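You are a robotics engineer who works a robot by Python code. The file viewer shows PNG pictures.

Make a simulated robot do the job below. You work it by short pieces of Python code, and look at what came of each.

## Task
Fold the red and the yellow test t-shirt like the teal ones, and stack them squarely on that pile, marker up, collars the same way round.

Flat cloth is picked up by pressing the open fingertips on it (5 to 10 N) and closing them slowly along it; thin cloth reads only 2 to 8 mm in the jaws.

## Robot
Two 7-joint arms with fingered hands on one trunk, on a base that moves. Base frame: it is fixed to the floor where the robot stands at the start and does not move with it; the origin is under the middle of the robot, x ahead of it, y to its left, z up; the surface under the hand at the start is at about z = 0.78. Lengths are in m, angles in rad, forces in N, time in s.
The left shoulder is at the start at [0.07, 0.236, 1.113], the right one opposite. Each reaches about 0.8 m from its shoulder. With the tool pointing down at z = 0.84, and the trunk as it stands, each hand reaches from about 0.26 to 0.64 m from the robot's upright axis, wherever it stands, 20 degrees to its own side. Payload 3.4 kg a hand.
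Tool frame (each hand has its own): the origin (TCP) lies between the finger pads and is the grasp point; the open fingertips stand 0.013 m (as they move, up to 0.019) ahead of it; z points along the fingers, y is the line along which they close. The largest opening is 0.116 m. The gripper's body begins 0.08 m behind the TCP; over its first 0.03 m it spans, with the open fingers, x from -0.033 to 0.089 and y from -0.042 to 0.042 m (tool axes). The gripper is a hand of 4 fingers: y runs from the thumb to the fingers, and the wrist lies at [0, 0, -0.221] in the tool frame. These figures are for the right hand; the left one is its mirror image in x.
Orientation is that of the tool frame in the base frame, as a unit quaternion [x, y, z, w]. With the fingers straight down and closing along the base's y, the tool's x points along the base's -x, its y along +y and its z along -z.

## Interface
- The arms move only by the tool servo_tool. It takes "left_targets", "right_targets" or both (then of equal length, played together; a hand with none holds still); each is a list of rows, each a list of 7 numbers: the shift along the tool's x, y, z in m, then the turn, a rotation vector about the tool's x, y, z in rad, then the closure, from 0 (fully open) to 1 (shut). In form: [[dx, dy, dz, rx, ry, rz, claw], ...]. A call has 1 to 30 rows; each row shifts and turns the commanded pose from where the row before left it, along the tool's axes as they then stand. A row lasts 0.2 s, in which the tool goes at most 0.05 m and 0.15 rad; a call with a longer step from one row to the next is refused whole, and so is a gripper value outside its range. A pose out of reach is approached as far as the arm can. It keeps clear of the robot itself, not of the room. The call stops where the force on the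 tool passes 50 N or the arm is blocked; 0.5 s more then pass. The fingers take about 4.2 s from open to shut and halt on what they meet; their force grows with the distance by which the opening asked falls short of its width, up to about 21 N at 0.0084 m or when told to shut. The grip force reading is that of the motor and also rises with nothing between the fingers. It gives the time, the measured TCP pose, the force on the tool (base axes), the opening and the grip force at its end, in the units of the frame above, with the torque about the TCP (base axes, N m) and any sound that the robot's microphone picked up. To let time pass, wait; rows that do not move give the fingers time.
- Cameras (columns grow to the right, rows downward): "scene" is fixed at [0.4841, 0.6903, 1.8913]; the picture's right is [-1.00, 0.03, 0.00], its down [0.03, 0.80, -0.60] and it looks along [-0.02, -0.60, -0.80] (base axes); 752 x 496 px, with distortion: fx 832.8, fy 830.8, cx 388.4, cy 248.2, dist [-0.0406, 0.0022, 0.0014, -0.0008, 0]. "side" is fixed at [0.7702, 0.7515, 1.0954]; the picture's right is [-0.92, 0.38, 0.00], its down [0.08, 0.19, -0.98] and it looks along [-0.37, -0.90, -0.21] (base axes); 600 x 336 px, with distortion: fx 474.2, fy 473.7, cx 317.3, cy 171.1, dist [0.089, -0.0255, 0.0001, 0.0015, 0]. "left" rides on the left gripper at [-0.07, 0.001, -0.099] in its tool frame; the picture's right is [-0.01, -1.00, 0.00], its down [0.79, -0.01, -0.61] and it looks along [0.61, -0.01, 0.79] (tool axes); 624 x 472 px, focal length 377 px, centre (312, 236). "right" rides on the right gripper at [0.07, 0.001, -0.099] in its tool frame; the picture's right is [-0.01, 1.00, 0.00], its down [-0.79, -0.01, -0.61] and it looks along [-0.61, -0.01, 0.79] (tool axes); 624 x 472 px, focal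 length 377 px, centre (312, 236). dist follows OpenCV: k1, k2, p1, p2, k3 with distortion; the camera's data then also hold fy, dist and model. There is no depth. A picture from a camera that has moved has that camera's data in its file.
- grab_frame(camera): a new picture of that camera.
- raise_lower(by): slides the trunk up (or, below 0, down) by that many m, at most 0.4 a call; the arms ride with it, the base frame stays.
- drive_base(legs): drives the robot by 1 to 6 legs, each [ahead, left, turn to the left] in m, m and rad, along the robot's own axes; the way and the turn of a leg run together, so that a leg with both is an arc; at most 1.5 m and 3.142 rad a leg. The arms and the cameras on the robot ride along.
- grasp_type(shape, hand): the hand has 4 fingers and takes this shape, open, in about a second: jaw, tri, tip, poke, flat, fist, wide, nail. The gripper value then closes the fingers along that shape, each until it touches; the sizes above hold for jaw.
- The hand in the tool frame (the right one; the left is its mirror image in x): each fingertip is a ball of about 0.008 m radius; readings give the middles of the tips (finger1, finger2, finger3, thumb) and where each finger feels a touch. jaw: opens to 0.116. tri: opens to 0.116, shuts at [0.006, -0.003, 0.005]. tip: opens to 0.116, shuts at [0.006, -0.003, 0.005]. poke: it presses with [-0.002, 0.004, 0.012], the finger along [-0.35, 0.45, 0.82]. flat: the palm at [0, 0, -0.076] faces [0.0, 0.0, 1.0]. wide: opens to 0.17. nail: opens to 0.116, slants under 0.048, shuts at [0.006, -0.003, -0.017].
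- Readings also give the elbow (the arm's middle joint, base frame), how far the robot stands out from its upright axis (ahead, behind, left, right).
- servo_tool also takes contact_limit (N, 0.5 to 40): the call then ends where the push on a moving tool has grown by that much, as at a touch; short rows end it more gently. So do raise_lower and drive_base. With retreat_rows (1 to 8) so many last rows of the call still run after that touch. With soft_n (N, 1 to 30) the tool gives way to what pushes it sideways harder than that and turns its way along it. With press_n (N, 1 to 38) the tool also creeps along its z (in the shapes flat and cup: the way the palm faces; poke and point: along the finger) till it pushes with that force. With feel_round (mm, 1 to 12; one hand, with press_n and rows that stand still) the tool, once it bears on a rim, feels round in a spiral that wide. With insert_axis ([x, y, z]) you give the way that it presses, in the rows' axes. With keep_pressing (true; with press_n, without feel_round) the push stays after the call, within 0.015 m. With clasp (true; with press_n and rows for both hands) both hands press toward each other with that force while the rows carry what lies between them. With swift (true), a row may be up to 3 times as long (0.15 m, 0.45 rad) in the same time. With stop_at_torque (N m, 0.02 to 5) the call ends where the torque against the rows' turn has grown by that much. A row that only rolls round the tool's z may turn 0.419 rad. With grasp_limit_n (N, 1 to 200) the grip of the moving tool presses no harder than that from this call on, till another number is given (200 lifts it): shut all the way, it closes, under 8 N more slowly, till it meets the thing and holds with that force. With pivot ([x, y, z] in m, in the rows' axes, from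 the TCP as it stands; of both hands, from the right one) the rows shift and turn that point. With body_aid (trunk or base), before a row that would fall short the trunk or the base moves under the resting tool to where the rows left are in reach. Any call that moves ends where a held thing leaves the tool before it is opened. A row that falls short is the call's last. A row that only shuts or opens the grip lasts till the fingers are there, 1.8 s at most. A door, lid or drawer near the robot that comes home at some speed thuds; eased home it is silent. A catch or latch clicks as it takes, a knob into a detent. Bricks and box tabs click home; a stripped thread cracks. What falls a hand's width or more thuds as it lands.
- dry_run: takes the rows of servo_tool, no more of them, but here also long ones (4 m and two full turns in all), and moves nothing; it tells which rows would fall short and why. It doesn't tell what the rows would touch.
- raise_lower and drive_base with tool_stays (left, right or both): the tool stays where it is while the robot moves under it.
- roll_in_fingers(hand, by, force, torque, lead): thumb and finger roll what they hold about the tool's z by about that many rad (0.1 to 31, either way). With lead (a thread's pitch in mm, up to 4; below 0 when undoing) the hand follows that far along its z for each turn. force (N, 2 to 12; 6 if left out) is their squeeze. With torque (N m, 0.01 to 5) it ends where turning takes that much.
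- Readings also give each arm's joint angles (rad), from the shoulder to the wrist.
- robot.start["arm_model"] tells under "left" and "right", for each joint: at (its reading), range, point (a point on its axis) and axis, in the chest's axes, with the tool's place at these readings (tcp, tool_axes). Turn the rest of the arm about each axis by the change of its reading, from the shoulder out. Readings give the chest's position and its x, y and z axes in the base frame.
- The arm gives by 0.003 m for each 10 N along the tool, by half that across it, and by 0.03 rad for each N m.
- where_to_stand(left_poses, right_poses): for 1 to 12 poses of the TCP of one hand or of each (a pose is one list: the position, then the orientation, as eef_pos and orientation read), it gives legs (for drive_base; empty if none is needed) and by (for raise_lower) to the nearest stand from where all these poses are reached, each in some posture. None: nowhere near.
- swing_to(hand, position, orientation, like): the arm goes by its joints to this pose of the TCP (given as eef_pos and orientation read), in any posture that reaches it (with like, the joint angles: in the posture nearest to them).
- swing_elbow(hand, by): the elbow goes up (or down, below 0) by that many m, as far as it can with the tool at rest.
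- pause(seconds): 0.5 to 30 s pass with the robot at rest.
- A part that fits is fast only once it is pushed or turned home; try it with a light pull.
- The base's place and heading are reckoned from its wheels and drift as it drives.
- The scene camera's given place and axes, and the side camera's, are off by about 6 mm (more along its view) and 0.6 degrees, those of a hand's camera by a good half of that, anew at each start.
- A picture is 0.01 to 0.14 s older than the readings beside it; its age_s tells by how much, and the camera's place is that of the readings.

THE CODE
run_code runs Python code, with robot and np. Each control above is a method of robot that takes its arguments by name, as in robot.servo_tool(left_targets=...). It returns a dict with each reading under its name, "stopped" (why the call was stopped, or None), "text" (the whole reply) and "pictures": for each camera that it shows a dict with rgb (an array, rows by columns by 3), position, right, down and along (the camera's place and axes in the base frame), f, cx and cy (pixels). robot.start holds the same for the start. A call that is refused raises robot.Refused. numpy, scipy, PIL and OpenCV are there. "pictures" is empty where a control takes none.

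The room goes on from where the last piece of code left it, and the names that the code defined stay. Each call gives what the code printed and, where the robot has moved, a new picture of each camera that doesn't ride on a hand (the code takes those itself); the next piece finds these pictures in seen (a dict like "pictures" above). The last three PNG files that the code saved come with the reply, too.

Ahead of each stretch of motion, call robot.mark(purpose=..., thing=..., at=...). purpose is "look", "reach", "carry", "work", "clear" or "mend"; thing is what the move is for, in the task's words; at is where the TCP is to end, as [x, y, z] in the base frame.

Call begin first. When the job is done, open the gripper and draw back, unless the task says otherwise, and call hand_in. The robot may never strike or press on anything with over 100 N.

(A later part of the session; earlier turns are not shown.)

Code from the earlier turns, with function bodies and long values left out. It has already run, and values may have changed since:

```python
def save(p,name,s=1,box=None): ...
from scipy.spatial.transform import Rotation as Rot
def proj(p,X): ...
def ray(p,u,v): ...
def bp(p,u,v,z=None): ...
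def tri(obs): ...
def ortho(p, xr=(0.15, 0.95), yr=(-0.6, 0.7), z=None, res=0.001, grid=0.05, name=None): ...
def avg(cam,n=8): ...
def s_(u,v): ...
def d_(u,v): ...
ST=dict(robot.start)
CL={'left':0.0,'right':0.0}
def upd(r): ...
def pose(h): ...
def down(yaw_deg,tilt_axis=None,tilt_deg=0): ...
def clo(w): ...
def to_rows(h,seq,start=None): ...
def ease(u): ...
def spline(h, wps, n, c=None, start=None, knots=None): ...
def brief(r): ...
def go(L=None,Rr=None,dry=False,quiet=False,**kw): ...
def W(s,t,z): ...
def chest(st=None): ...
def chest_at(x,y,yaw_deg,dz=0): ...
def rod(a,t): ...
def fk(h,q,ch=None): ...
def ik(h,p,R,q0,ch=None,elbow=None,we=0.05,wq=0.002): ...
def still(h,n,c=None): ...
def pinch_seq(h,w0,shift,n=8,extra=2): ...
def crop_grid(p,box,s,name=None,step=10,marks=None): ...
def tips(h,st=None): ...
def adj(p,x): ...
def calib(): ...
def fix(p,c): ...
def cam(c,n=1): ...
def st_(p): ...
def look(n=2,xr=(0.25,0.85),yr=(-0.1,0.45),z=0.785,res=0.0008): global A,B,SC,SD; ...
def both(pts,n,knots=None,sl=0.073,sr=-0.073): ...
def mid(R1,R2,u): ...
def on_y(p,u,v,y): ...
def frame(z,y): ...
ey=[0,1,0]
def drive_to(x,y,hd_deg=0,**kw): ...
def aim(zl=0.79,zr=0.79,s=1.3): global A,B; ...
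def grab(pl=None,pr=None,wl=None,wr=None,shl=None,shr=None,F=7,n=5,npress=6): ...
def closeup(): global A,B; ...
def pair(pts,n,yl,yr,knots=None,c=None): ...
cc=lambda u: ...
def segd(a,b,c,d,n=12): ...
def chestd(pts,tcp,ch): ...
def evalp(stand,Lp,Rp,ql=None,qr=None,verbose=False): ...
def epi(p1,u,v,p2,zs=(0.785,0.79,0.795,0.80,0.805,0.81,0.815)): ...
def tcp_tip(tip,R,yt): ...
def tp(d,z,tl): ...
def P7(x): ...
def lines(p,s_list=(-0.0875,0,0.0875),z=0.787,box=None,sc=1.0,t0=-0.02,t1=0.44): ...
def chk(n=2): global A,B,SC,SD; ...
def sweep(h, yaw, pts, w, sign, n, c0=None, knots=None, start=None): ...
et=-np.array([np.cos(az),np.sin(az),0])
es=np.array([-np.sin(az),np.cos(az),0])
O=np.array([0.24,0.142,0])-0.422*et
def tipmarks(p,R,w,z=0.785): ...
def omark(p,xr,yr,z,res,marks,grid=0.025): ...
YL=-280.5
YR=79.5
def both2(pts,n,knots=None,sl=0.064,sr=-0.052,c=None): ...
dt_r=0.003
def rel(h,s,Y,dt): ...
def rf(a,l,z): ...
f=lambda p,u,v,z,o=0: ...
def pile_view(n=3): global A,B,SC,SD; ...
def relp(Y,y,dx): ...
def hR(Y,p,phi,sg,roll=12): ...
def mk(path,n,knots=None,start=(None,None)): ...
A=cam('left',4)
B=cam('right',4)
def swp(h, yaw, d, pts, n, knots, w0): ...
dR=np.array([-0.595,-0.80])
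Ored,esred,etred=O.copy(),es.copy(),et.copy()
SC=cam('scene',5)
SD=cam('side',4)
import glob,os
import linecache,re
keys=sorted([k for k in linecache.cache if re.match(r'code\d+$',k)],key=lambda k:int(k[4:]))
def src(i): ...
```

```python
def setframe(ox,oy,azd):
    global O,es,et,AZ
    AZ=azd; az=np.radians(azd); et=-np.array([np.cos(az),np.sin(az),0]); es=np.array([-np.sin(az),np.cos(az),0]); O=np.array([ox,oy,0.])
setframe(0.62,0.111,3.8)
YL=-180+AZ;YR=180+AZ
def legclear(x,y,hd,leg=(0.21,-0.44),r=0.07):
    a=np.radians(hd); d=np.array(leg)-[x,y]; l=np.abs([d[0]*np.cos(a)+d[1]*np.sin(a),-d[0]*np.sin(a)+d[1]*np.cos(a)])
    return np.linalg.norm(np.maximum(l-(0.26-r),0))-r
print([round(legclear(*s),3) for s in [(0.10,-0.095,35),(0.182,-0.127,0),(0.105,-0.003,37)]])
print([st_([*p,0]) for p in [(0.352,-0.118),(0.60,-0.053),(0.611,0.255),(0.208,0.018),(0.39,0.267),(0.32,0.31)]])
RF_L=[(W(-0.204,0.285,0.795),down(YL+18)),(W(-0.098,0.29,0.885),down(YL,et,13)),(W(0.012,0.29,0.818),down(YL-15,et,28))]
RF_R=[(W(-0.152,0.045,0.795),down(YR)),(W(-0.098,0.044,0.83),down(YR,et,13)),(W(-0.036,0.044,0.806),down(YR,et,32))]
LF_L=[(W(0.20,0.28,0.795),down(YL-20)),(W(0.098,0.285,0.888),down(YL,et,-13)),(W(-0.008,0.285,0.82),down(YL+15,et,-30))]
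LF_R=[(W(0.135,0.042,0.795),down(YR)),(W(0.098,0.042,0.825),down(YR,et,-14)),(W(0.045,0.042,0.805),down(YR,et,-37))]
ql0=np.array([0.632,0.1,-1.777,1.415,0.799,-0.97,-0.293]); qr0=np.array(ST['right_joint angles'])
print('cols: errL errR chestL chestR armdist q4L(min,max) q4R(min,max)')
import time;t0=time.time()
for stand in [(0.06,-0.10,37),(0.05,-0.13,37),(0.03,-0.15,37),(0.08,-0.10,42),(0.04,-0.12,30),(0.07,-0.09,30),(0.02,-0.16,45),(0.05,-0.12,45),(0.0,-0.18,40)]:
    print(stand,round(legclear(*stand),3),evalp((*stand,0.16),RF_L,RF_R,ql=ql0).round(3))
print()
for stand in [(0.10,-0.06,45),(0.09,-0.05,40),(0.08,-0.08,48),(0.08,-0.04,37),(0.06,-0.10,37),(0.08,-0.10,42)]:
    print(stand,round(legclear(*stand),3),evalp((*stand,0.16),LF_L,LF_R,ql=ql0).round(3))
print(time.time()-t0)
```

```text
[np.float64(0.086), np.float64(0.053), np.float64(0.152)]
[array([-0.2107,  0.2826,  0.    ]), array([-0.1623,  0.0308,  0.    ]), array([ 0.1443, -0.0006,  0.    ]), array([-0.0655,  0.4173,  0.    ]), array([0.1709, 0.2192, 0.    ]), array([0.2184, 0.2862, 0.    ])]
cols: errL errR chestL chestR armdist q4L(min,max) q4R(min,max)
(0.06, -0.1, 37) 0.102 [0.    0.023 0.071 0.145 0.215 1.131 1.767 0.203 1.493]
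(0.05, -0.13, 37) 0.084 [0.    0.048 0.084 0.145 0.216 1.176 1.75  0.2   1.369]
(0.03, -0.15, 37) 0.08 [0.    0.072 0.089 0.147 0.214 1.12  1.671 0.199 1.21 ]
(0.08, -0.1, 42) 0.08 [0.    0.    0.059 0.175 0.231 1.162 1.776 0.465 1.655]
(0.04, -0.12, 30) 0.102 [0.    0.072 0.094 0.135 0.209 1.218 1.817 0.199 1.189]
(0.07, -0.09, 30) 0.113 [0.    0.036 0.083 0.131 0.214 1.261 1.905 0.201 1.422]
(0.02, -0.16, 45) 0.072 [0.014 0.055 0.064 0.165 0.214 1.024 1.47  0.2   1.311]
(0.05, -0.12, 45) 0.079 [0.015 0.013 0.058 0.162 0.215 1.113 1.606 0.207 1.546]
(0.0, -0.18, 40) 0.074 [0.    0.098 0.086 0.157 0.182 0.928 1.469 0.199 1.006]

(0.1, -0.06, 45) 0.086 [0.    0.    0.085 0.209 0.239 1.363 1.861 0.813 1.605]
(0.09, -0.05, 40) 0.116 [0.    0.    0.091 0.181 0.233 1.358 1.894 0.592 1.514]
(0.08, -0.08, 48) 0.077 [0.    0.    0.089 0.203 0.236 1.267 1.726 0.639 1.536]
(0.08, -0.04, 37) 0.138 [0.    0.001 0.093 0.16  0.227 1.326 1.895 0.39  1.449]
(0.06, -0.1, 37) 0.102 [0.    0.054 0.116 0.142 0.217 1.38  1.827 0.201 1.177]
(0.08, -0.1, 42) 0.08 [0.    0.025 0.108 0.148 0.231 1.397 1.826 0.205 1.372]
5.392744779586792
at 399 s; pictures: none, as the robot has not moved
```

```python
ch=chest(); 
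def Wr(s,t,z): return Ored+s*esred+t*etred+np.array([0,0,z])
rRF_L=[(np.array([0.331,-0.07,0.795]),down(-177)),(Wr(-0.098,0.30,0.882),down(-183,etred,12)),(Wr(-0.006,0.297,0.818),down(-189,etred,27))]
rRF_R=[(Wr(-0.12,0.045,0.80),down(172)),(Wr(-0.095,0.044,0.824),down(172,etred,9)),(Wr(-0.064,0.042,0.808),down(172,etred,22))]
print('red RF',evalp((0.098,-0.092,35,0.16),rRF_L,rRF_R,ql=ql0).round(3))
rLF_L=[(Wr(0.2,0.29,0.795),down(-211)),(Wr(0.098,0.297,0.888),down(-194,etred,-13)),(Wr(-0.018,0.295,0.818),down(-172,etred,-32))]
rLF_R=[(Wr(0.125,0.045,0.80),down(161)),(Wr(0.098,0.044,0.824),down(166,etred,-14)),(Wr(0.04,0.042,0.804),down(174,etred,-39))]
print('red LF',evalp((0.11,0.0,37,0.16),rLF_L,rLF_R,ql=ql0,verbose=True).round(3))
res=[]
for x in (0.09,0.11,0.13,0.15):
  for y in (-0.11,-0.085,-0.06):
    for hd in (28,35,42):
        lc=legclear(x,y,hd)
        if lc<0.06: continue
        a=evalp((x,y,hd,0.16),RF_L,RF_R,ql=ql0); b=evalp((x,y,hd,0.16),LF_L,LF_R,ql=ql0)
        print((x,y,hd),round(lc,3),a[[0,1,2,3,7]].round(3),b[[0,1,2,3,7]].round(3))
```

```text
red RF [0.    0.    0.092 0.229 0.256 1.52  1.9   0.987 1.626]
[0.    0.    0.207 0.235 0.256 1.455 0.992] [ 1.08  0.4  -1.75  1.46  1.13 -1.17 -1.57] [ 1.3   0.33 -2.03  0.99 -1.49  0.98  0.1 ]
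[0.    0.    0.146 0.277 0.254 1.847 1.449] [ 1.13  0.24 -1.73  1.85  0.94 -1.62 -0.78] [ 1.37  0.67 -2.05  1.45 -1.72  0.72  0.2 ]
[0.    0.    0.078 0.287 0.252 1.366 1.663] [ 0.82 -0.3  -1.97  1.37  0.61 -1.83 -0.18] [ 1.    1.05 -1.83  1.66 -2.24  0.2   0.2 ]
red LF [0.    0.    0.078 0.235 0.252 1.366 1.847 0.992 1.663]
(0.09, -0.11, 28) 0.088 [0.    0.047 0.095 0.123 0.2  ] [0.    0.083 0.121 0.121 0.055]
(0.09, -0.11, 35) 0.079 [0.    0.023 0.085 0.134 0.203] [0.    0.055 0.117 0.132 0.201]
(0.09, -0.11, 42) 0.066 [0.    0.    0.071 0.164 0.396] [0.    0.028 0.11  0.145 0.204]
(0.09, -0.085, 28) 0.11 [0.    0.03  0.086 0.124 0.202] [0.    0.062 0.115 0.122 0.201]
(0.09, -0.085, 35) 0.1 [0.    0.005 0.073 0.136 0.219] [0.    0.035 0.11  0.134 0.203]
(0.09, -0.085, 42) 0.084 [0.001 0.    0.062 0.198 0.734] [0.    0.008 0.102 0.148 0.217]
(0.09, -0.06, 28) 0.132 [0.    0.013 0.074 0.126 0.207] [0.    0.043 0.11  0.124 0.202]
(0.09, -0.06, 35) 0.12 [0.    0.    0.058 0.175 0.618] [0.    0.016 0.103 0.136 0.208]
(0.09, -0.06, 42) 0.103 [0.018 0.    0.07  0.218 0.929] [0.    0.    0.091 0.184 0.593]
(0.11, -0.11, 28) 0.078 [0.    0.038 0.093 0.119 0.201] [0.    0.074 0.113 0.12  0.259]
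(0.11, -0.11, 35) 0.068 [0.    0.014 0.085 0.129 0.206] [0.    0.046 0.112 0.129 0.202]
(0.11, -0.085, 28) 0.1 [0.    0.02  0.085 0.12  0.204] [0.    0.053 0.109 0.12  0.227]
(0.11, -0.085, 35) 0.088 [0.    0.    0.075 0.153 0.451] [0.    0.026 0.105 0.13  0.205]
(0.11, -0.085, 42) 0.071 [0.    0.    0.063 0.202 0.846] [0.    0.001 0.098 0.155 0.351]
(0.11, -0.06, 28) 0.122 [0.    0.003 0.076 0.124 0.232] [0.    0.033 0.104 0.12  0.204]
(0.11, -0.06, 35) 0.109 [0.    0.    0.064 0.183 0.759] [0.    0.006 0.098 0.134 0.222]
(0.11, -0.06, 42) 0.089 [0.005 0.    0.069 0.22  1.019] [0.    0.    0.088 0.192 0.731]
(0.13, -0.11, 28) 0.069 [0.    0.03  0.09  0.115 0.222] [0.    0.065 0.106 0.118 0.303]
(0.13, -0.085, 28) 0.091 [0.    0.012 0.078 0.116 0.208] [0.    0.044 0.102 0.118 0.272]
(0.13, -0.085, 35) 0.077 [0.    0.    0.076 0.164 0.632] [0.    0.017 0.099 0.127 0.207]
(0.13, -0.06, 28) 0.113 [0.    0.    0.066 0.142 0.504] [0.    0.024 0.098 0.118 0.239]
(0.13, -0.06, 35) 0.097 [0.    0.    0.064 0.187 0.866] [0.    0.001 0.093 0.144 0.41 ]
(0.13, -0.06, 42) 0.076 [0.    0.    0.059 0.22  1.095] [0.    0.    0.085 0.196 0.835]
(0.15, -0.085, 28) 0.082 [0.    0.003 0.061 0.115 0.253] [0.    0.037 0.096 0.117 0.32 ]
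(0.15, -0.085, 35) 0.065 [0.    0.    0.062 0.169 0.752] [0.    0.009 0.094 0.123 0.215]
(0.15, -0.06, 28) 0.104 [0.    0.    0.049 0.151 0.666] [0.    0.016 0.092 0.117 0.288]
(0.15, -0.06, 35) 0.086 [0.    0.    0.048 0.189 0.954] [0.    0.    0.089 0.154 0.593]
(0.15, -0.06, 42) 0.064 [0.    0.    0.044 0.221 1.162] [0.    0.    0.082 0.198 0.919]
at 399 s; pictures: none, as the robot has not moved
```

```python
ch=chest(); q=np.array([0.632, -0.19, -1.777, 1.415, 0.799, -0.97, -0.293]); a,Bm,P_,_=fk('left',q,ch); print('limit chestd',chestd(P_,a,ch))
for nm,(Lp,Rp) in {'RF':(RF_L,RF_R),'LF':(LF_L,LF_R),'both':(RF_L+LF_L,RF_R+LF_R)}.items():
    r=robot.where_to_stand(left_poses=[P7(x) for x in Lp],right_poses=[P7(x) for x in Rp]); print(nm,r['text'])
for st in [(0.125,-0.088,36),(0.12,-0.09,38),(0.12,-0.08,40)]:
    print(st,round(legclear(*st),3)); evalp((*st,0.16),RF_L,RF_R,ql=ql0,verbose=True)
```

```text
limit chestd 0.08186774001482035
RF legs: [[0.075, 0.0, 0.0], [0.0, 0.0, 0.262]]
by: -0.3
LF legs: [[0.15, 0.075, 0.0], [0.0, 0.0, 0.262]]
by: -0.1
both legs: None
by: None
(0.125, -0.088, 36) 0.075
[0.    0.    0.075 0.258 0.243 1.408 1.738] [ 0.67 -0.25 -1.84  1.41  0.72 -1.47  0.01] [ 1.52  0.74 -2.39  1.74 -1.8   0.75  0.1 ]
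[0.    0.    0.084 0.252 0.246 2.024 1.539] [ 0.89  0.28 -1.65  2.02  0.95 -1.42 -0.38] [ 1.53  0.46 -2.28  1.54 -1.56  1.08  0.07]
[0.    0.    0.172 0.166 0.24  1.875 0.619] [ 0.79  0.69 -1.57  1.88  1.26 -1.   -1.29] [ 1.22 -0.09 -2.21  0.62 -1.42  1.48 -0.23]
(0.12, -0.09, 38) 0.071
[0.    0.    0.073 0.263 0.243 1.371 1.749] [ 0.67 -0.28 -1.84  1.37  0.73 -1.46 -0.03] [ 1.53  0.79 -2.4   1.75 -1.81  0.74  0.1 ]
[0.    0.    0.088 0.257 0.246 1.982 1.556] [ 0.89  0.24 -1.64  1.98  0.97 -1.42 -0.43] [ 1.54  0.51 -2.29  1.56 -1.56  1.07  0.07]
[0.    0.    0.173 0.176 0.242 1.826 0.675] [ 0.79  0.64 -1.55  1.83  1.27 -1.04 -1.32] [ 1.24 -0.04 -2.22  0.67 -1.4   1.47 -0.2 ]
(0.12, -0.08, 40) 0.074
[0.    0.    0.066 0.265 0.243 1.315 1.8  ] [ 0.65 -0.34 -1.86  1.31  0.73 -1.46 -0.05] [ 1.56  0.86 -2.45  1.8  -1.85  0.72  0.13]
[0.    0.    0.081 0.261 0.246 1.944 1.629] [ 0.88  0.18 -1.65  1.94  0.97 -1.43 -0.44] [ 1.57  0.58 -2.33  1.63 -1.59  1.04  0.1 ]
[0.    0.    0.166 0.197 0.245 1.802 0.856] [ 0.79  0.58 -1.55  1.8   1.26 -1.06 -1.32] [ 1.3   0.08 -2.24  0.86 -1.39  1.43 -0.12]
at 399 s; pictures: scene, side
```

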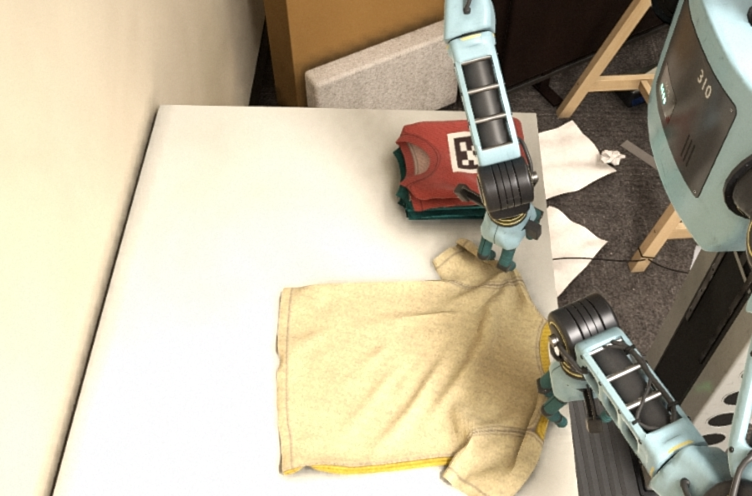

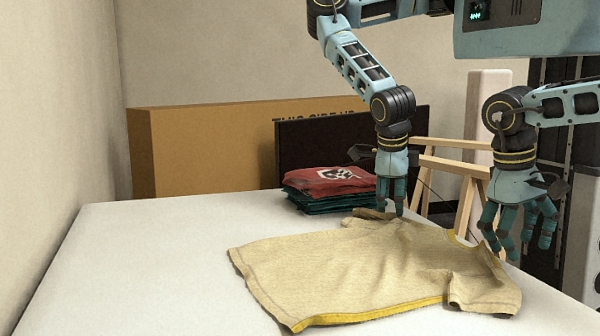

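```python
MR_R=[(W(-0.204,0.285,0.795),down(YR+18)),(W(-0.098,0.29,0.885),down(YR,et,13)),(W(0.012,0.29,0.818),down(YR-15,et,30))]
MR_L=[(W(-0.152,0.045,0.795),down(YL)),(W(-0.098,0.044,0.83),down(YL,et,13)),(W(-0.036,0.044,0.806),down(YL,et,35))]
for x in (0.07,0.10,0.13):
  for y in (0.06,0.10,0.13):
    for hd in (-10,-20,-30):
        lc=legclear(x,y,hd,leg=(0.255,0.44))
        a=evalp((x,y,hd,0.16),MR_L,MR_R)
        print((x,y,hd),round(lc,3),a.round(3))
```

```text
(0.07, 0.06, -10) 0.146 [0.001 0.002 0.123 0.06  0.133 0.298 1.324 1.088 1.979]
(0.07, 0.06, -20) 0.16 [0.    0.033 0.154 0.059 0.17  0.925 1.52  1.171 1.839]
(0.07, 0.06, -30) 0.162 [0.    0.062 0.2   0.06  0.213 1.232 1.669 1.248 1.698]
(0.07, 0.1, -10) 0.107 [0.024 0.    0.118 0.099 0.169 0.231 1.268 1.289 2.067]
(0.07, 0.1, -20) 0.123 [0.    0.001 0.138 0.061 0.157 0.646 1.479 1.142 1.931]
(0.07, 0.1, -30) 0.127 [0.    0.028 0.178 0.059 0.195 1.058 1.644 1.203 1.794]
(0.07, 0.13, -10) 0.077 [0.044 0.    0.117 0.104 0.182 0.29  1.21  1.422 2.131]
(0.07, 0.13, -20) 0.095 [0.005 0.    0.13  0.087 0.174 0.228 1.435 1.281 1.993]
(0.07, 0.13, -30) 0.101 [0.    0.003 0.163 0.058 0.182 0.889 1.612 1.161 1.853]
(0.1, 0.06, -10) 0.141 [0.    0.    0.117 0.065 0.135 0.727 1.468 1.17  2.066]
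(0.1, 0.06, -20) 0.15 [0.    0.023 0.154 0.061 0.17  1.099 1.643 1.199 1.939]
(0.1, 0.06, -30) 0.147 [0.    0.05  0.194 0.049 0.209 1.361 1.779 1.272 1.807]
(0.1, 0.1, -10) 0.102 [0.005 0.    0.114 0.078 0.179 0.295 1.415 1.371 2.15 ]
(0.1, 0.1, -20) 0.113 [0.    0.    0.134 0.068 0.165 0.881 1.603 1.245 2.027]
(0.1, 0.1, -30) 0.112 [0.    0.015 0.176 0.061 0.192 1.201 1.753 1.228 1.903]
(0.1, 0.13, -10) 0.072 [0.026 0.    0.115 0.083 0.198 0.349 1.361 1.5   2.217]
(0.1, 0.13, -20) 0.084 [0.    0.    0.125 0.076 0.177 0.64  1.56  1.38  2.091]
(0.1, 0.13, -30) 0.086 [0.    0.    0.16  0.063 0.189 1.053 1.721 1.265 1.963]
(0.13, 0.06, -10) 0.136 [0.    0.    0.114 0.042 0.142 0.943 1.595 1.244 2.143]
(0.13, 0.06, -20) 0.14 [0.    0.016 0.154 0.036 0.172 1.238 1.753 1.225 2.03 ]
(0.13, 0.06, -30) 0.132 [0.    0.038 0.187 0.025 0.208 1.471 1.877 1.293 1.906]
(0.13, 0.1, -10) 0.097 [0.    0.    0.103 0.049 0.16  0.649 1.544 1.44  2.225]
(0.13, 0.1, -20) 0.102 [0.    0.    0.132 0.049 0.174 1.047 1.714 1.334 2.114]
(0.13, 0.1, -30) 0.097 [0.    0.006 0.171 0.043 0.194 1.319 1.851 1.264 2.003]
(0.13, 0.13, -10) 0.067 [0.009 0.    0.111 0.054 0.208 0.415 1.492 1.566 2.294]
(0.13, 0.13, -20) 0.074 [0.    0.    0.119 0.059 0.184 0.86  1.672 1.464 2.18 ]
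(0.13, 0.13, -30) 0.071 [0.    0.    0.157 0.058 0.199 1.183 1.82  1.369 2.064]
at 399 s; pictures: none, as the robot has not moved
```

```python
def dry_at(stand,Lp,Rp,pre=0.05,show=False):
    bx,by,th=ST['robot x, y, heading']; x,y,hd=stand[:3]
    Q=Rot.from_euler('z',th-np.radians(hd))
    def T(ps,h):
        out=[(Q.apply(p-[x,y,0])+[bx,by,0],Q*R,CL[h]) for p,R in [(a[0],a[1]) for a in ps]]
        p0,R0_=pose(h)
        return [(p0+[0.03,0,pre],R0_,CL[h]),(out[0][0]+[0,0,pre],out[0][1],CL[h])]+out
    r=robot.dry_run(left_targets=to_rows('left',T(Lp,'left')),right_targets=to_rows('right',T(Rp,'right')))
    t=[l for l in r['text'].split('\n') if 'fingertips' not in l]
    return ' | '.join(l[:170] for l in t)
for st in [(0.07,0.08,-18),(0.10,0.10,-20),(0.09,0.11,-20),(0.10,0.07,-12),(0.12,0.10,-18)]:
    print('MIRROR',st,dry_at(st,MR_L,MR_R))
for st in [(0.125,-0.088,36),(0.11,-0.09,38),(0.12,-0.08,40)]:
    print('ORIG',st,dry_at(st,RF_L,RF_R))
```

```text
MIRROR (0.07, 0.08, -18) right hand would fall short: row 5 (row 5: the arm would meet the robot's body; short by 0.042 m and 0.122 rad; no clear posture reaches the last pose from here; it does 
MIRROR (0.1, 0.1, -20) right hand would fall short: row 5 (row 5: the arm would meet the robot's body; short by 0.031 m and 0.087 rad; no clear posture reaches the last pose from here; it does 
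MIRROR (0.09, 0.11, -20) right hand would fall short: row 5 (row 5: the arm would meet the robot's body; short by 0.026 m and 0.07 rad; no clear posture reaches the last pose from here; it does w
MIRROR (0.1, 0.07, -12) right hand would fall short: row 5 (row 5: the arm would meet the robot's body; short by 0.028 m and 0.087 rad; no clear posture reaches the last pose from here; it does 
MIRROR (0.12, 0.1, -18) right hand would fall short: row 5 (row 5: the arm would meet the robot's body; short by 0.021 m and 0.07 rad; the last pose is in reach with the trunk moved by -0.5 m; w
ORIG (0.125, -0.088, 36) left hand would fall short: row 3 (row 3: the arm would meet the robot's body; short by 0.025 m and 0.0 rad; another posture of the arm reaches the last pose; with body_a
ORIG (0.11, -0.09, 38) left hand would fall short: row 2, 3 (row 2: the arm would meet the robot's body; short by 0.01 m and 0.035 rad; another posture of the arm reaches the last pose; with bo
ORIG (0.12, -0.08, 40) left hand would fall short: row 2, 3 (row 2: the arm would meet the robot's body; short by 0.02 m and 0.07 rad; another posture of the arm reaches the last pose; with bod
at 399 s; pictures: scene, side
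```

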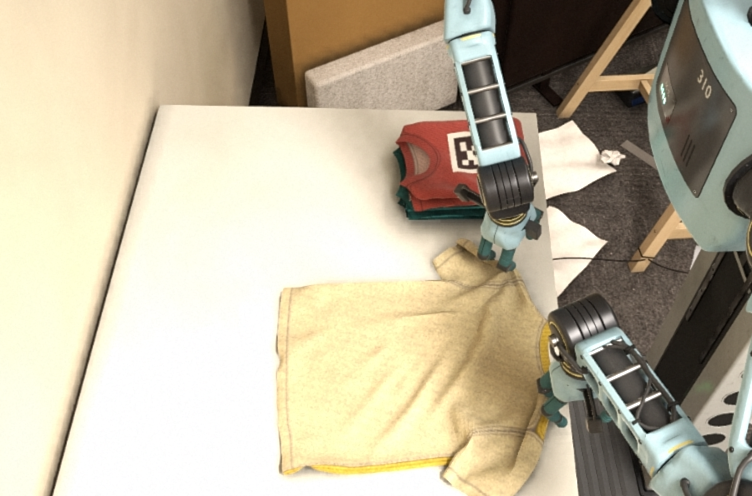

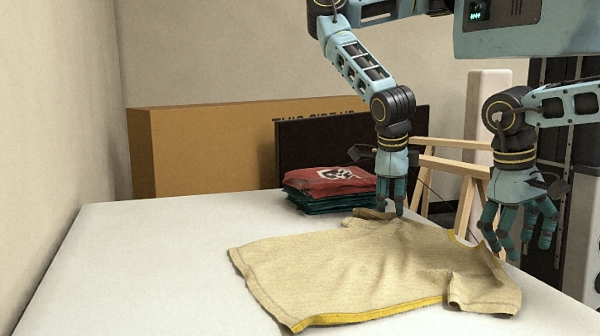

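```python
def short(t):
    if 'every row is in reach' in t: return 'OK'
    return ';'.join('%s r%s %s %s'%(m[0][0],m[1],m[2][:22],m[3]) for m in re.findall(r'(left|right) hand would fall short: row ([\d, ]+) \(row \d+: ([^;]*); short by ([\d.]+)',t))
def rfold(ys,yh,ls,lh,th=0.05):
    S=[(W(-0.21,0.285,0.795),down(ys+18)),(W(-0.165,0.288,0.845),down(ys+12,et,ls*0.1)),(W(-0.098,0.29,0.885),down(ys,et,ls*0.4)),(W(-0.03,0.29,0.86),down(ys-10,et,ls*0.75)),(W(0.015,0.29,0.816),down(ys-15,et,ls))]
    H=[(W(-0.152,th,0.795),down(yh)),(W(-0.13,th,0.815),down(yh,et,lh*0.1)),(W(-0.098,th,0.83),down(yh,et,lh*0.4)),(W(-0.06,th,0.822),down(yh,et,lh*0.75)),(W(-0.034,th,0.806),down(yh,et,lh))]
    return S,H
t0=time.time()
S,H=rfold(YL,YR,30,25)
for x in (0.08,0.10,0.12):
  for y in (-0.10,-0.115):
    for hd in (34,38,42):
        print('ORIG',(x,y,hd),round(legclear(x,y,hd),3),short(dry_at((x,y,hd),S,H)))
for ls in (24,18):
  S,H=rfold(YR,YL,ls,32)
  for st in [(0.08,0.09,-15),(0.10,0.10,-15),(0.12,0.11,-15),(0.10,0.125,-20),(0.13,0.125,-16),(0.13,0.10,-10)]:
    print('MIR',ls,st,round(legclear(*st,leg=(0.255,0.44)),3),short(dry_at(st,H,S)))
print(time.time()-t0)
```

```text
ORIG (0.08, -0.1, 34) 0.095 l r3 the arm would meet the 0.038
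ORIG (0.08, -0.1, 38) 0.088 l r2, 3 the arm would meet the 0.02
ORIG (0.08, -0.1, 42) 0.08 l r2, 3, 4 the arm would meet the 0.031
ORIG (0.08, -0.115, 34) 0.082 r r7 the arm is stretched 0.007
ORIG (0.08, -0.115, 38) 0.076 l r3 the arm would meet the 0.048
ORIG (0.08, -0.115, 42) 0.069 l r2, 3 the arm would meet the 0.02
ORIG (0.1, -0.1, 34) 0.083 l r3 the arm would meet the 0.013
ORIG (0.1, -0.1, 38) 0.076 l r2, 3 the arm would meet the 0.01
ORIG (0.1, -0.1, 42) 0.066 l r2, 3 the arm would meet the 0.02
ORIG (0.1, -0.115, 34) 0.071 OK
ORIG (0.1, -0.115, 38) 0.064 l r3 the arm would meet the 0.013
ORIG (0.1, -0.115, 42) 0.055 l r2, 3 the arm would meet the 0.01
ORIG (0.12, -0.1, 34) 0.072 OK
ORIG (0.12, -0.1, 38) 0.063 l r3 the arm would meet the 0.048
ORIG (0.12, -0.1, 42) 0.053 l r2, 3 the arm would meet the 0.02
ORIG (0.12, -0.115, 34) 0.06 OK
ORIG (0.12, -0.115, 38) 0.052 OK
ORIG (0.12, -0.115, 42) 0.042 l r3 the arm would meet the 0.05
MIR 24 (0.08, 0.09, -15) 0.123 r r7 the arm would meet the 0.01
MIR 24 (0.1, 0.1, -15) 0.109 OK
MIR 24 (0.12, 0.11, -15) 0.094 OK
MIR 24 (0.1, 0.125, -20) 0.089 OK
MIR 24 (0.13, 0.125, -16) 0.077 OK
MIR 24 (0.13, 0.1, -10) 0.097 OK
MIR 18 (0.08, 0.09, -15) 0.123 OK
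MIR 18 (0.1, 0.1, -15) 0.109 OK
MIR 18 (0.12, 0.11, -15) 0.094 OK
MIR 18 (0.1, 0.125, -20) 0.089 OK
MIR 18 (0.13, 0.125, -16) 0.077 OK
MIR 18 (0.13, 0.1, -10) 0.097 OK
7.768084526062012
at 399 s; pictures: scene, side
```

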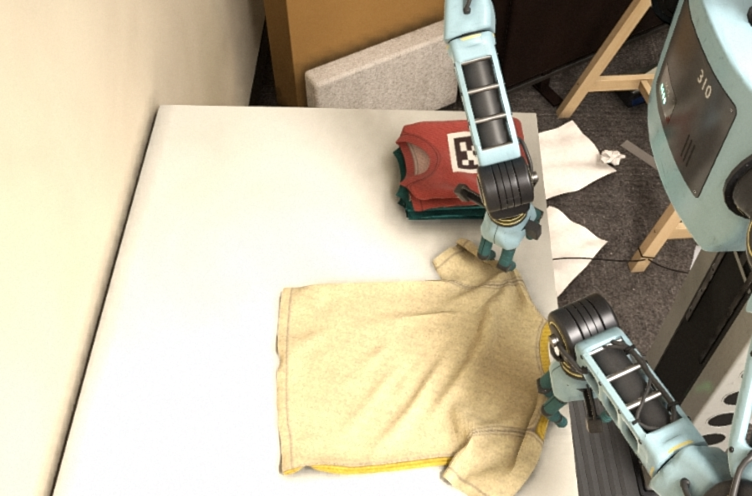

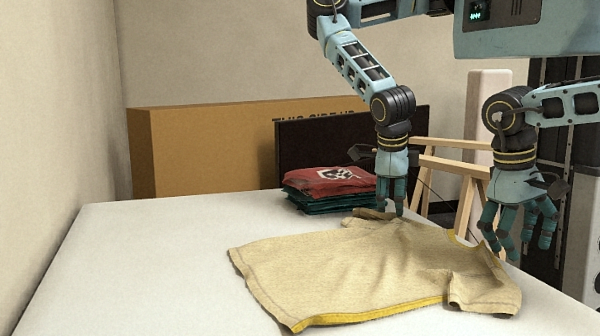

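```python
pl,Rl=pose('left');pr,Rr_=pose('right')
L=spline('left',[(pl+[0.002,-0.003,0.035],down(-262,ey,6)),(np.array([0.24,0.02,0.872]),down(-198))],15,c=clo(0.03),knots=[0,0.2,1])
Rr=spline('right',[(pr+[-0.004,-0.005,0.045],down(144,np.cross([0,0,-1.],[*dR,0]),12)),(np.array([0.32,-0.135,0.893]),down(148)),(np.array([0.41,-0.175,0.893]),down(151))],15,c=clo(0.028),knots=[0,0.3,0.65,1])
d=go(L,Rr,dry=True)
if 'every row is in reach' in d['text']:
    robot.mark(purpose="reach",thing="yellow test t-shirt, right sleeve and hem corner",at=[0.35,-0.114,0.80])
    r=go(L,Rr)
    if r['stopped'] is None:
        r=drive_to(0.12,-0.105,33)
    chk(3)
```

```text
left_targets n 15 max step 0.024 0.149
right_targets n 15 max step 0.031 0.067
every row is in reach
left fingertips at the last pose, as now bent (base frame): [[0.211, -0.002, 0.867], [0.247, -0.014, 0.867], [0.266, 0.043, 0.867], [0.23, 0.055, 0.867]]
right fingertips at the last pose, as now bent (base frame): [[0.411, -0.21, 0.889], [0.378, -0.192, 0.89], [0.408, -0.139, 0.889], [0.44, -0.158, 0.889]]
t 403.3 stopped: None base [-0.0091, 0.005, -0.003] chest z 1.2708
  left [0.2394, 0.0203, 0.8716] F [-1.1, -1.3, 1.0] w 0.03 g 0.0 q [0.295, 0.326, -1.175, 2.122, 0.414, -1.908, -0.579] elb [0.148, 0.302, 1.018]
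  right [0.4087, -0.1749, 0.8939] F [-0.5, 0.2, 0.1] w 0.0277 g 0.0 q [1.63, 0.766, -2.138, 1.904, -1.719, 1.058, 0.101] elb [0.276, -0.405, 1.268]
  | left joints allow a turn about the tool's z of: [3.142, -2.443]
  | right joints allow a turn about the tool's z of: [2.967, -2.967]
t 405.4 stopped: None base [0.1169, -0.1018, 0.58] chest z 1.2708
  left [0.314, 0.0465, 0.8723] F [0.0, -1.4, 0.5] w 0.03 g 0.0 q [0.293, 0.326, -1.175, 2.126, 0.412, -1.911, -0.579] elb [0.085, 0.233, 1.018]
  right [0.5629, -0.0243, 0.8949] F [0.4, 0.4, -0.3] w 0.0277 g 0.0 q [1.632, 0.766, -2.138, 1.904, -1.717, 1.059, 0.101] elb [0.578, -0.29, 1.268]
at 405 s; pictures: scene, side, h.png, o.png
```

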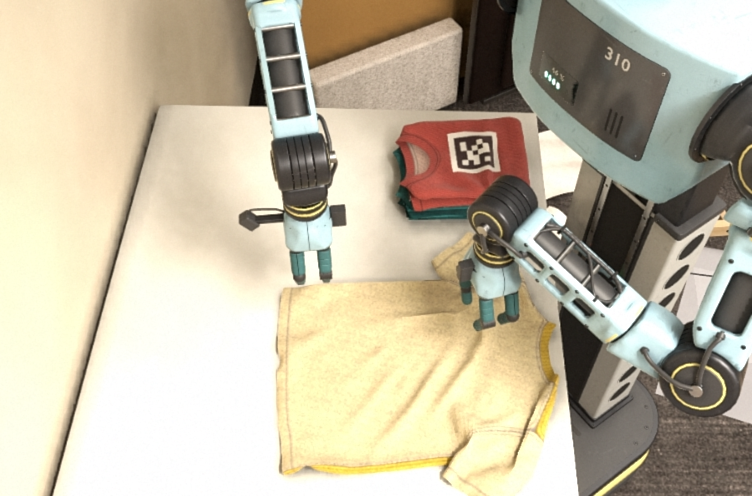

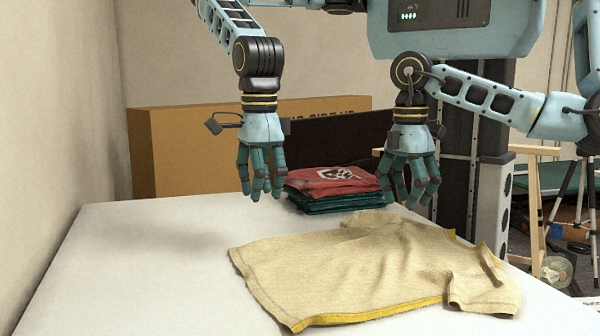

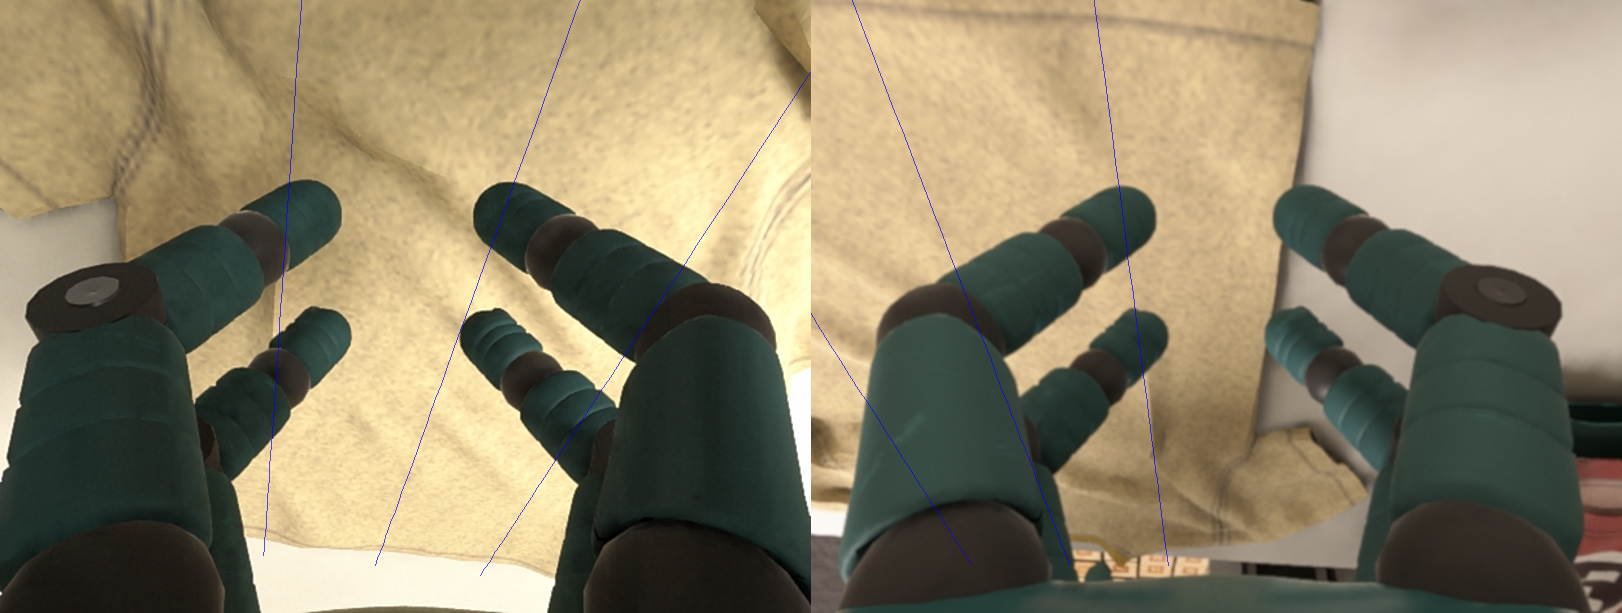

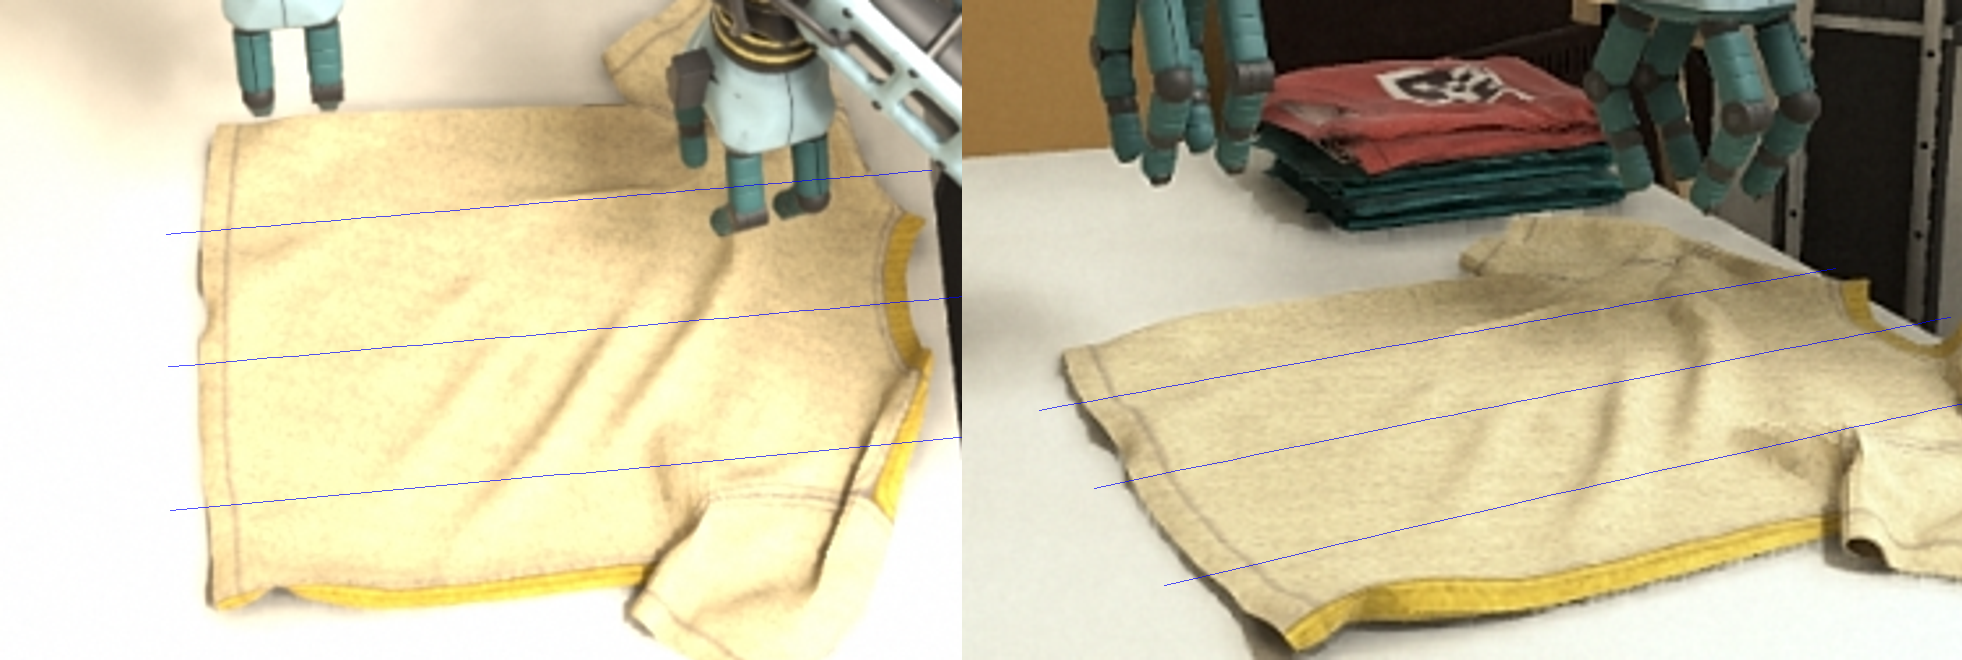

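```python
fA=lambda u,v,z: bp(A,u/1.3,v/1.3,z).round(4); fB=lambda u,v,z: bp(B,(u-811)/1.3,v/1.3,z).round(4)
print('A cuff low corner',fA(20,218,0.787),'armpit',fA(112,198,0.787))
print('B hem corner',fB(1317,4,0.787),'edge',fB(1308,80,0.786),fB(1297,170,0.786),fB(1275,300,0.786),fB(1255,430,0.786),'cuff',fB(1310,429,0.79),fB(1345,465,0.79),fB(1368,487,0.788))
for u,v in [(340,222),(352,212)]: print('SD',bp(SD,u,v,0.788))
print('SC',bp(SC,433,262,0.787),bp(SC,283,288,0.787),bp(SC,310,283,0.787))
save(np.hstack([ortho(B,xr=(0.22,0.65),yr=(-0.2,0.05),z=0.787,res=0.0005,grid=0.025),ortho(SD,xr=(0.22,0.65),yr=(-0.2,0.05),z=0.787,res=0.0005,grid=0.025),ortho(SC,xr=(0.22,0.65),yr=(-0.2,0.05),z=0.787,res=0.0005,grid=0.025)]),'o.png')
```

```text
A cuff low corner [ 0.3803 -0.1008  0.787 ] armpit [ 0.3607 -0.0634  0.787 ]
B hem corner [ 0.6152 -0.0576  0.787 ] edge [ 0.5895 -0.0591  0.786 ] [ 0.5527 -0.0607  0.786 ] [ 0.4815 -0.0608  0.786 ] [ 0.3748 -0.0621  0.786 ] cuff [ 0.3832 -0.0966  0.79  ] [ 0.3466 -0.1277  0.79  ] [ 0.3185 -0.1515  0.788 ]
SD [ 0.3774 -0.0994  0.788 ]
SD [ 0.3233 -0.1533  0.788 ]
SC [ 0.3774 -0.0946  0.787 ] [ 0.619  -0.0513  0.787 ] [ 0.5764 -0.0596  0.787 ]
at 405 s; pictures: o.png
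```

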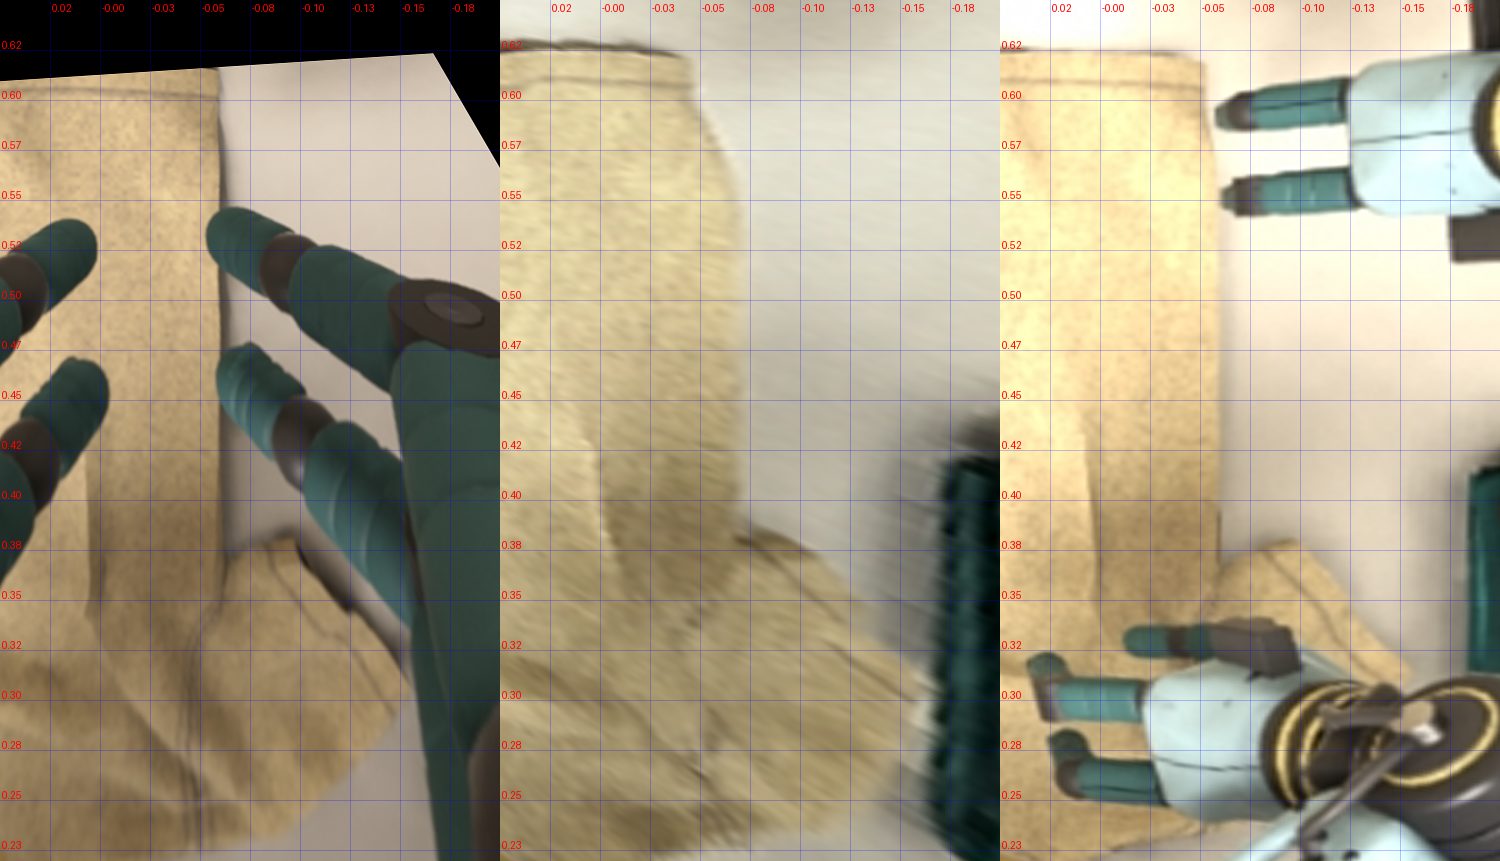

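```python
gl=np.array([0.348,-0.114,0.802]); gRl=down(-153); gr=np.array([0.578,-0.048,0.802]); gRr=down(181)
print(st_(gl),st_(gr))
La=spline('left',[(gl+[-0.012,0.05,0.05],down(-157)),(gl+[-0.002,0.005,0.028],gRl)],11,c=clo(0.028),knots=[0,0.68,1])
Ra=spline('right',[(gr+[-0.002,0.003,0.028],gRr)],11,c=clo(0.028))
kn=[0,0.14,0.32,0.54,0.78,1]
Lf=spline('left',[(gl-[0,0,0.007],gRl),(W(-0.165,0.288,0.843),down(-158,et,3)),(W(-0.098,0.29,0.883),down(YL,et,13)),(W(-0.028,0.289,0.86),down(YL-14,et,23)),(W(0.008,0.288,0.819),down(YL-20,et,30))],19,knots=kn,start=La[-1][:2])
Rf=spline('right',[(gr-[0,0,0.007],gRr),(W(-0.132,0.051,0.815),down(182,et,3)),(W(-0.098,0.051,0.835),down(YR,et,11)),(W(-0.058,0.051,0.826),down(YR+1,et,20)),(W(-0.03,0.051,0.808),down(YR+2,et,27))],19,knots=kn,start=Ra[-1][:2])
d=go(La+Lf,Ra+Rf,dry=True)
```

```text
[-0.2065  0.2863  0.802 ] [-0.1559  0.0524  0.802 ]
left_targets n 30 max step 0.032 0.138
right_targets n 30 max step 0.016 0.055
every row is in reach
left fingertips at the last pose, as now bent (base frame): [[0.309, 0.082, 0.822], [0.345, 0.074, 0.829], [0.358, 0.112, 0.807], [0.322, 0.121, 0.801]]
right fingertips at the last pose, as now bent (base frame): [[0.593, 0.058, 0.813], [0.555, 0.054, 0.813], [0.551, 0.093, 0.795], [0.589, 0.097, 0.793]]
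at 405 s; pictures: scene, side
```

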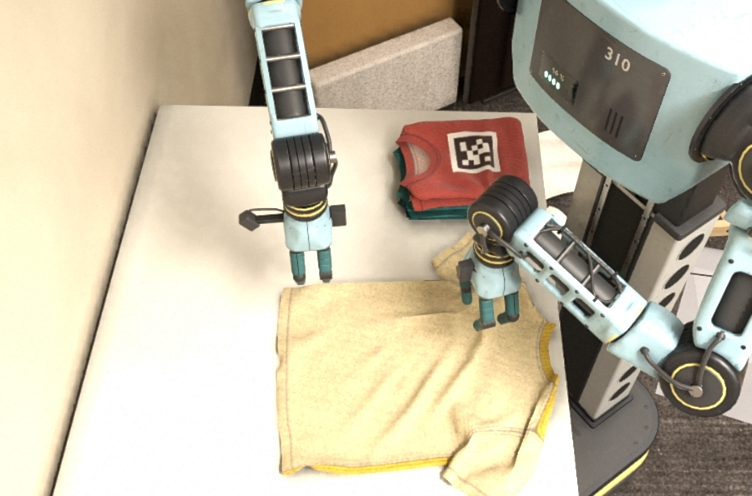

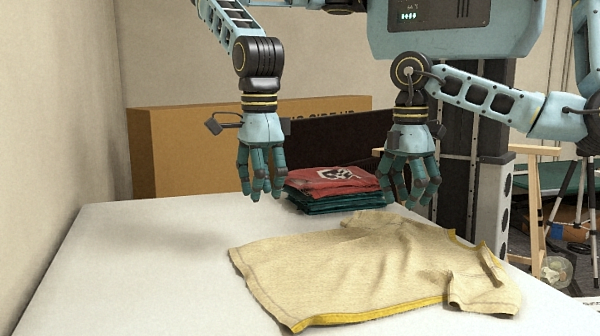

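```python
r=go(La,Ra); aim(0.788,0.788)
SD=cam('side',3); crop_grid(SD,(280,150,420,250),8,'c.png',step=20)
```

```text
t 408.9 stopped: None base [0.117, -0.1019, 0.58] chest z 1.2705
  left [0.3473, -0.1093, 0.8297] F [-0.6, -0.6, 0.1] w 0.0285 g 0.0 q [0.66, -0.129, -1.693, 1.609, 0.67, -1.623, 0.087] elb [0.215, 0.167, 1.057]
  right [0.5769, -0.0456, 0.8298] F [-0.4, 0.1, 0.2] w 0.0277 g 0.0 q [1.491, 0.754, -2.18, 1.773, -1.798, 0.939, 0.106] elb [0.576, -0.288, 1.237]
  | left joints allow a turn about the tool's z of: [3.316, -0.873]
  | right joints allow a turn about the tool's z of: [2.967, -3.142]
at 409 s; pictures: scene, side, h.png, c.png
```

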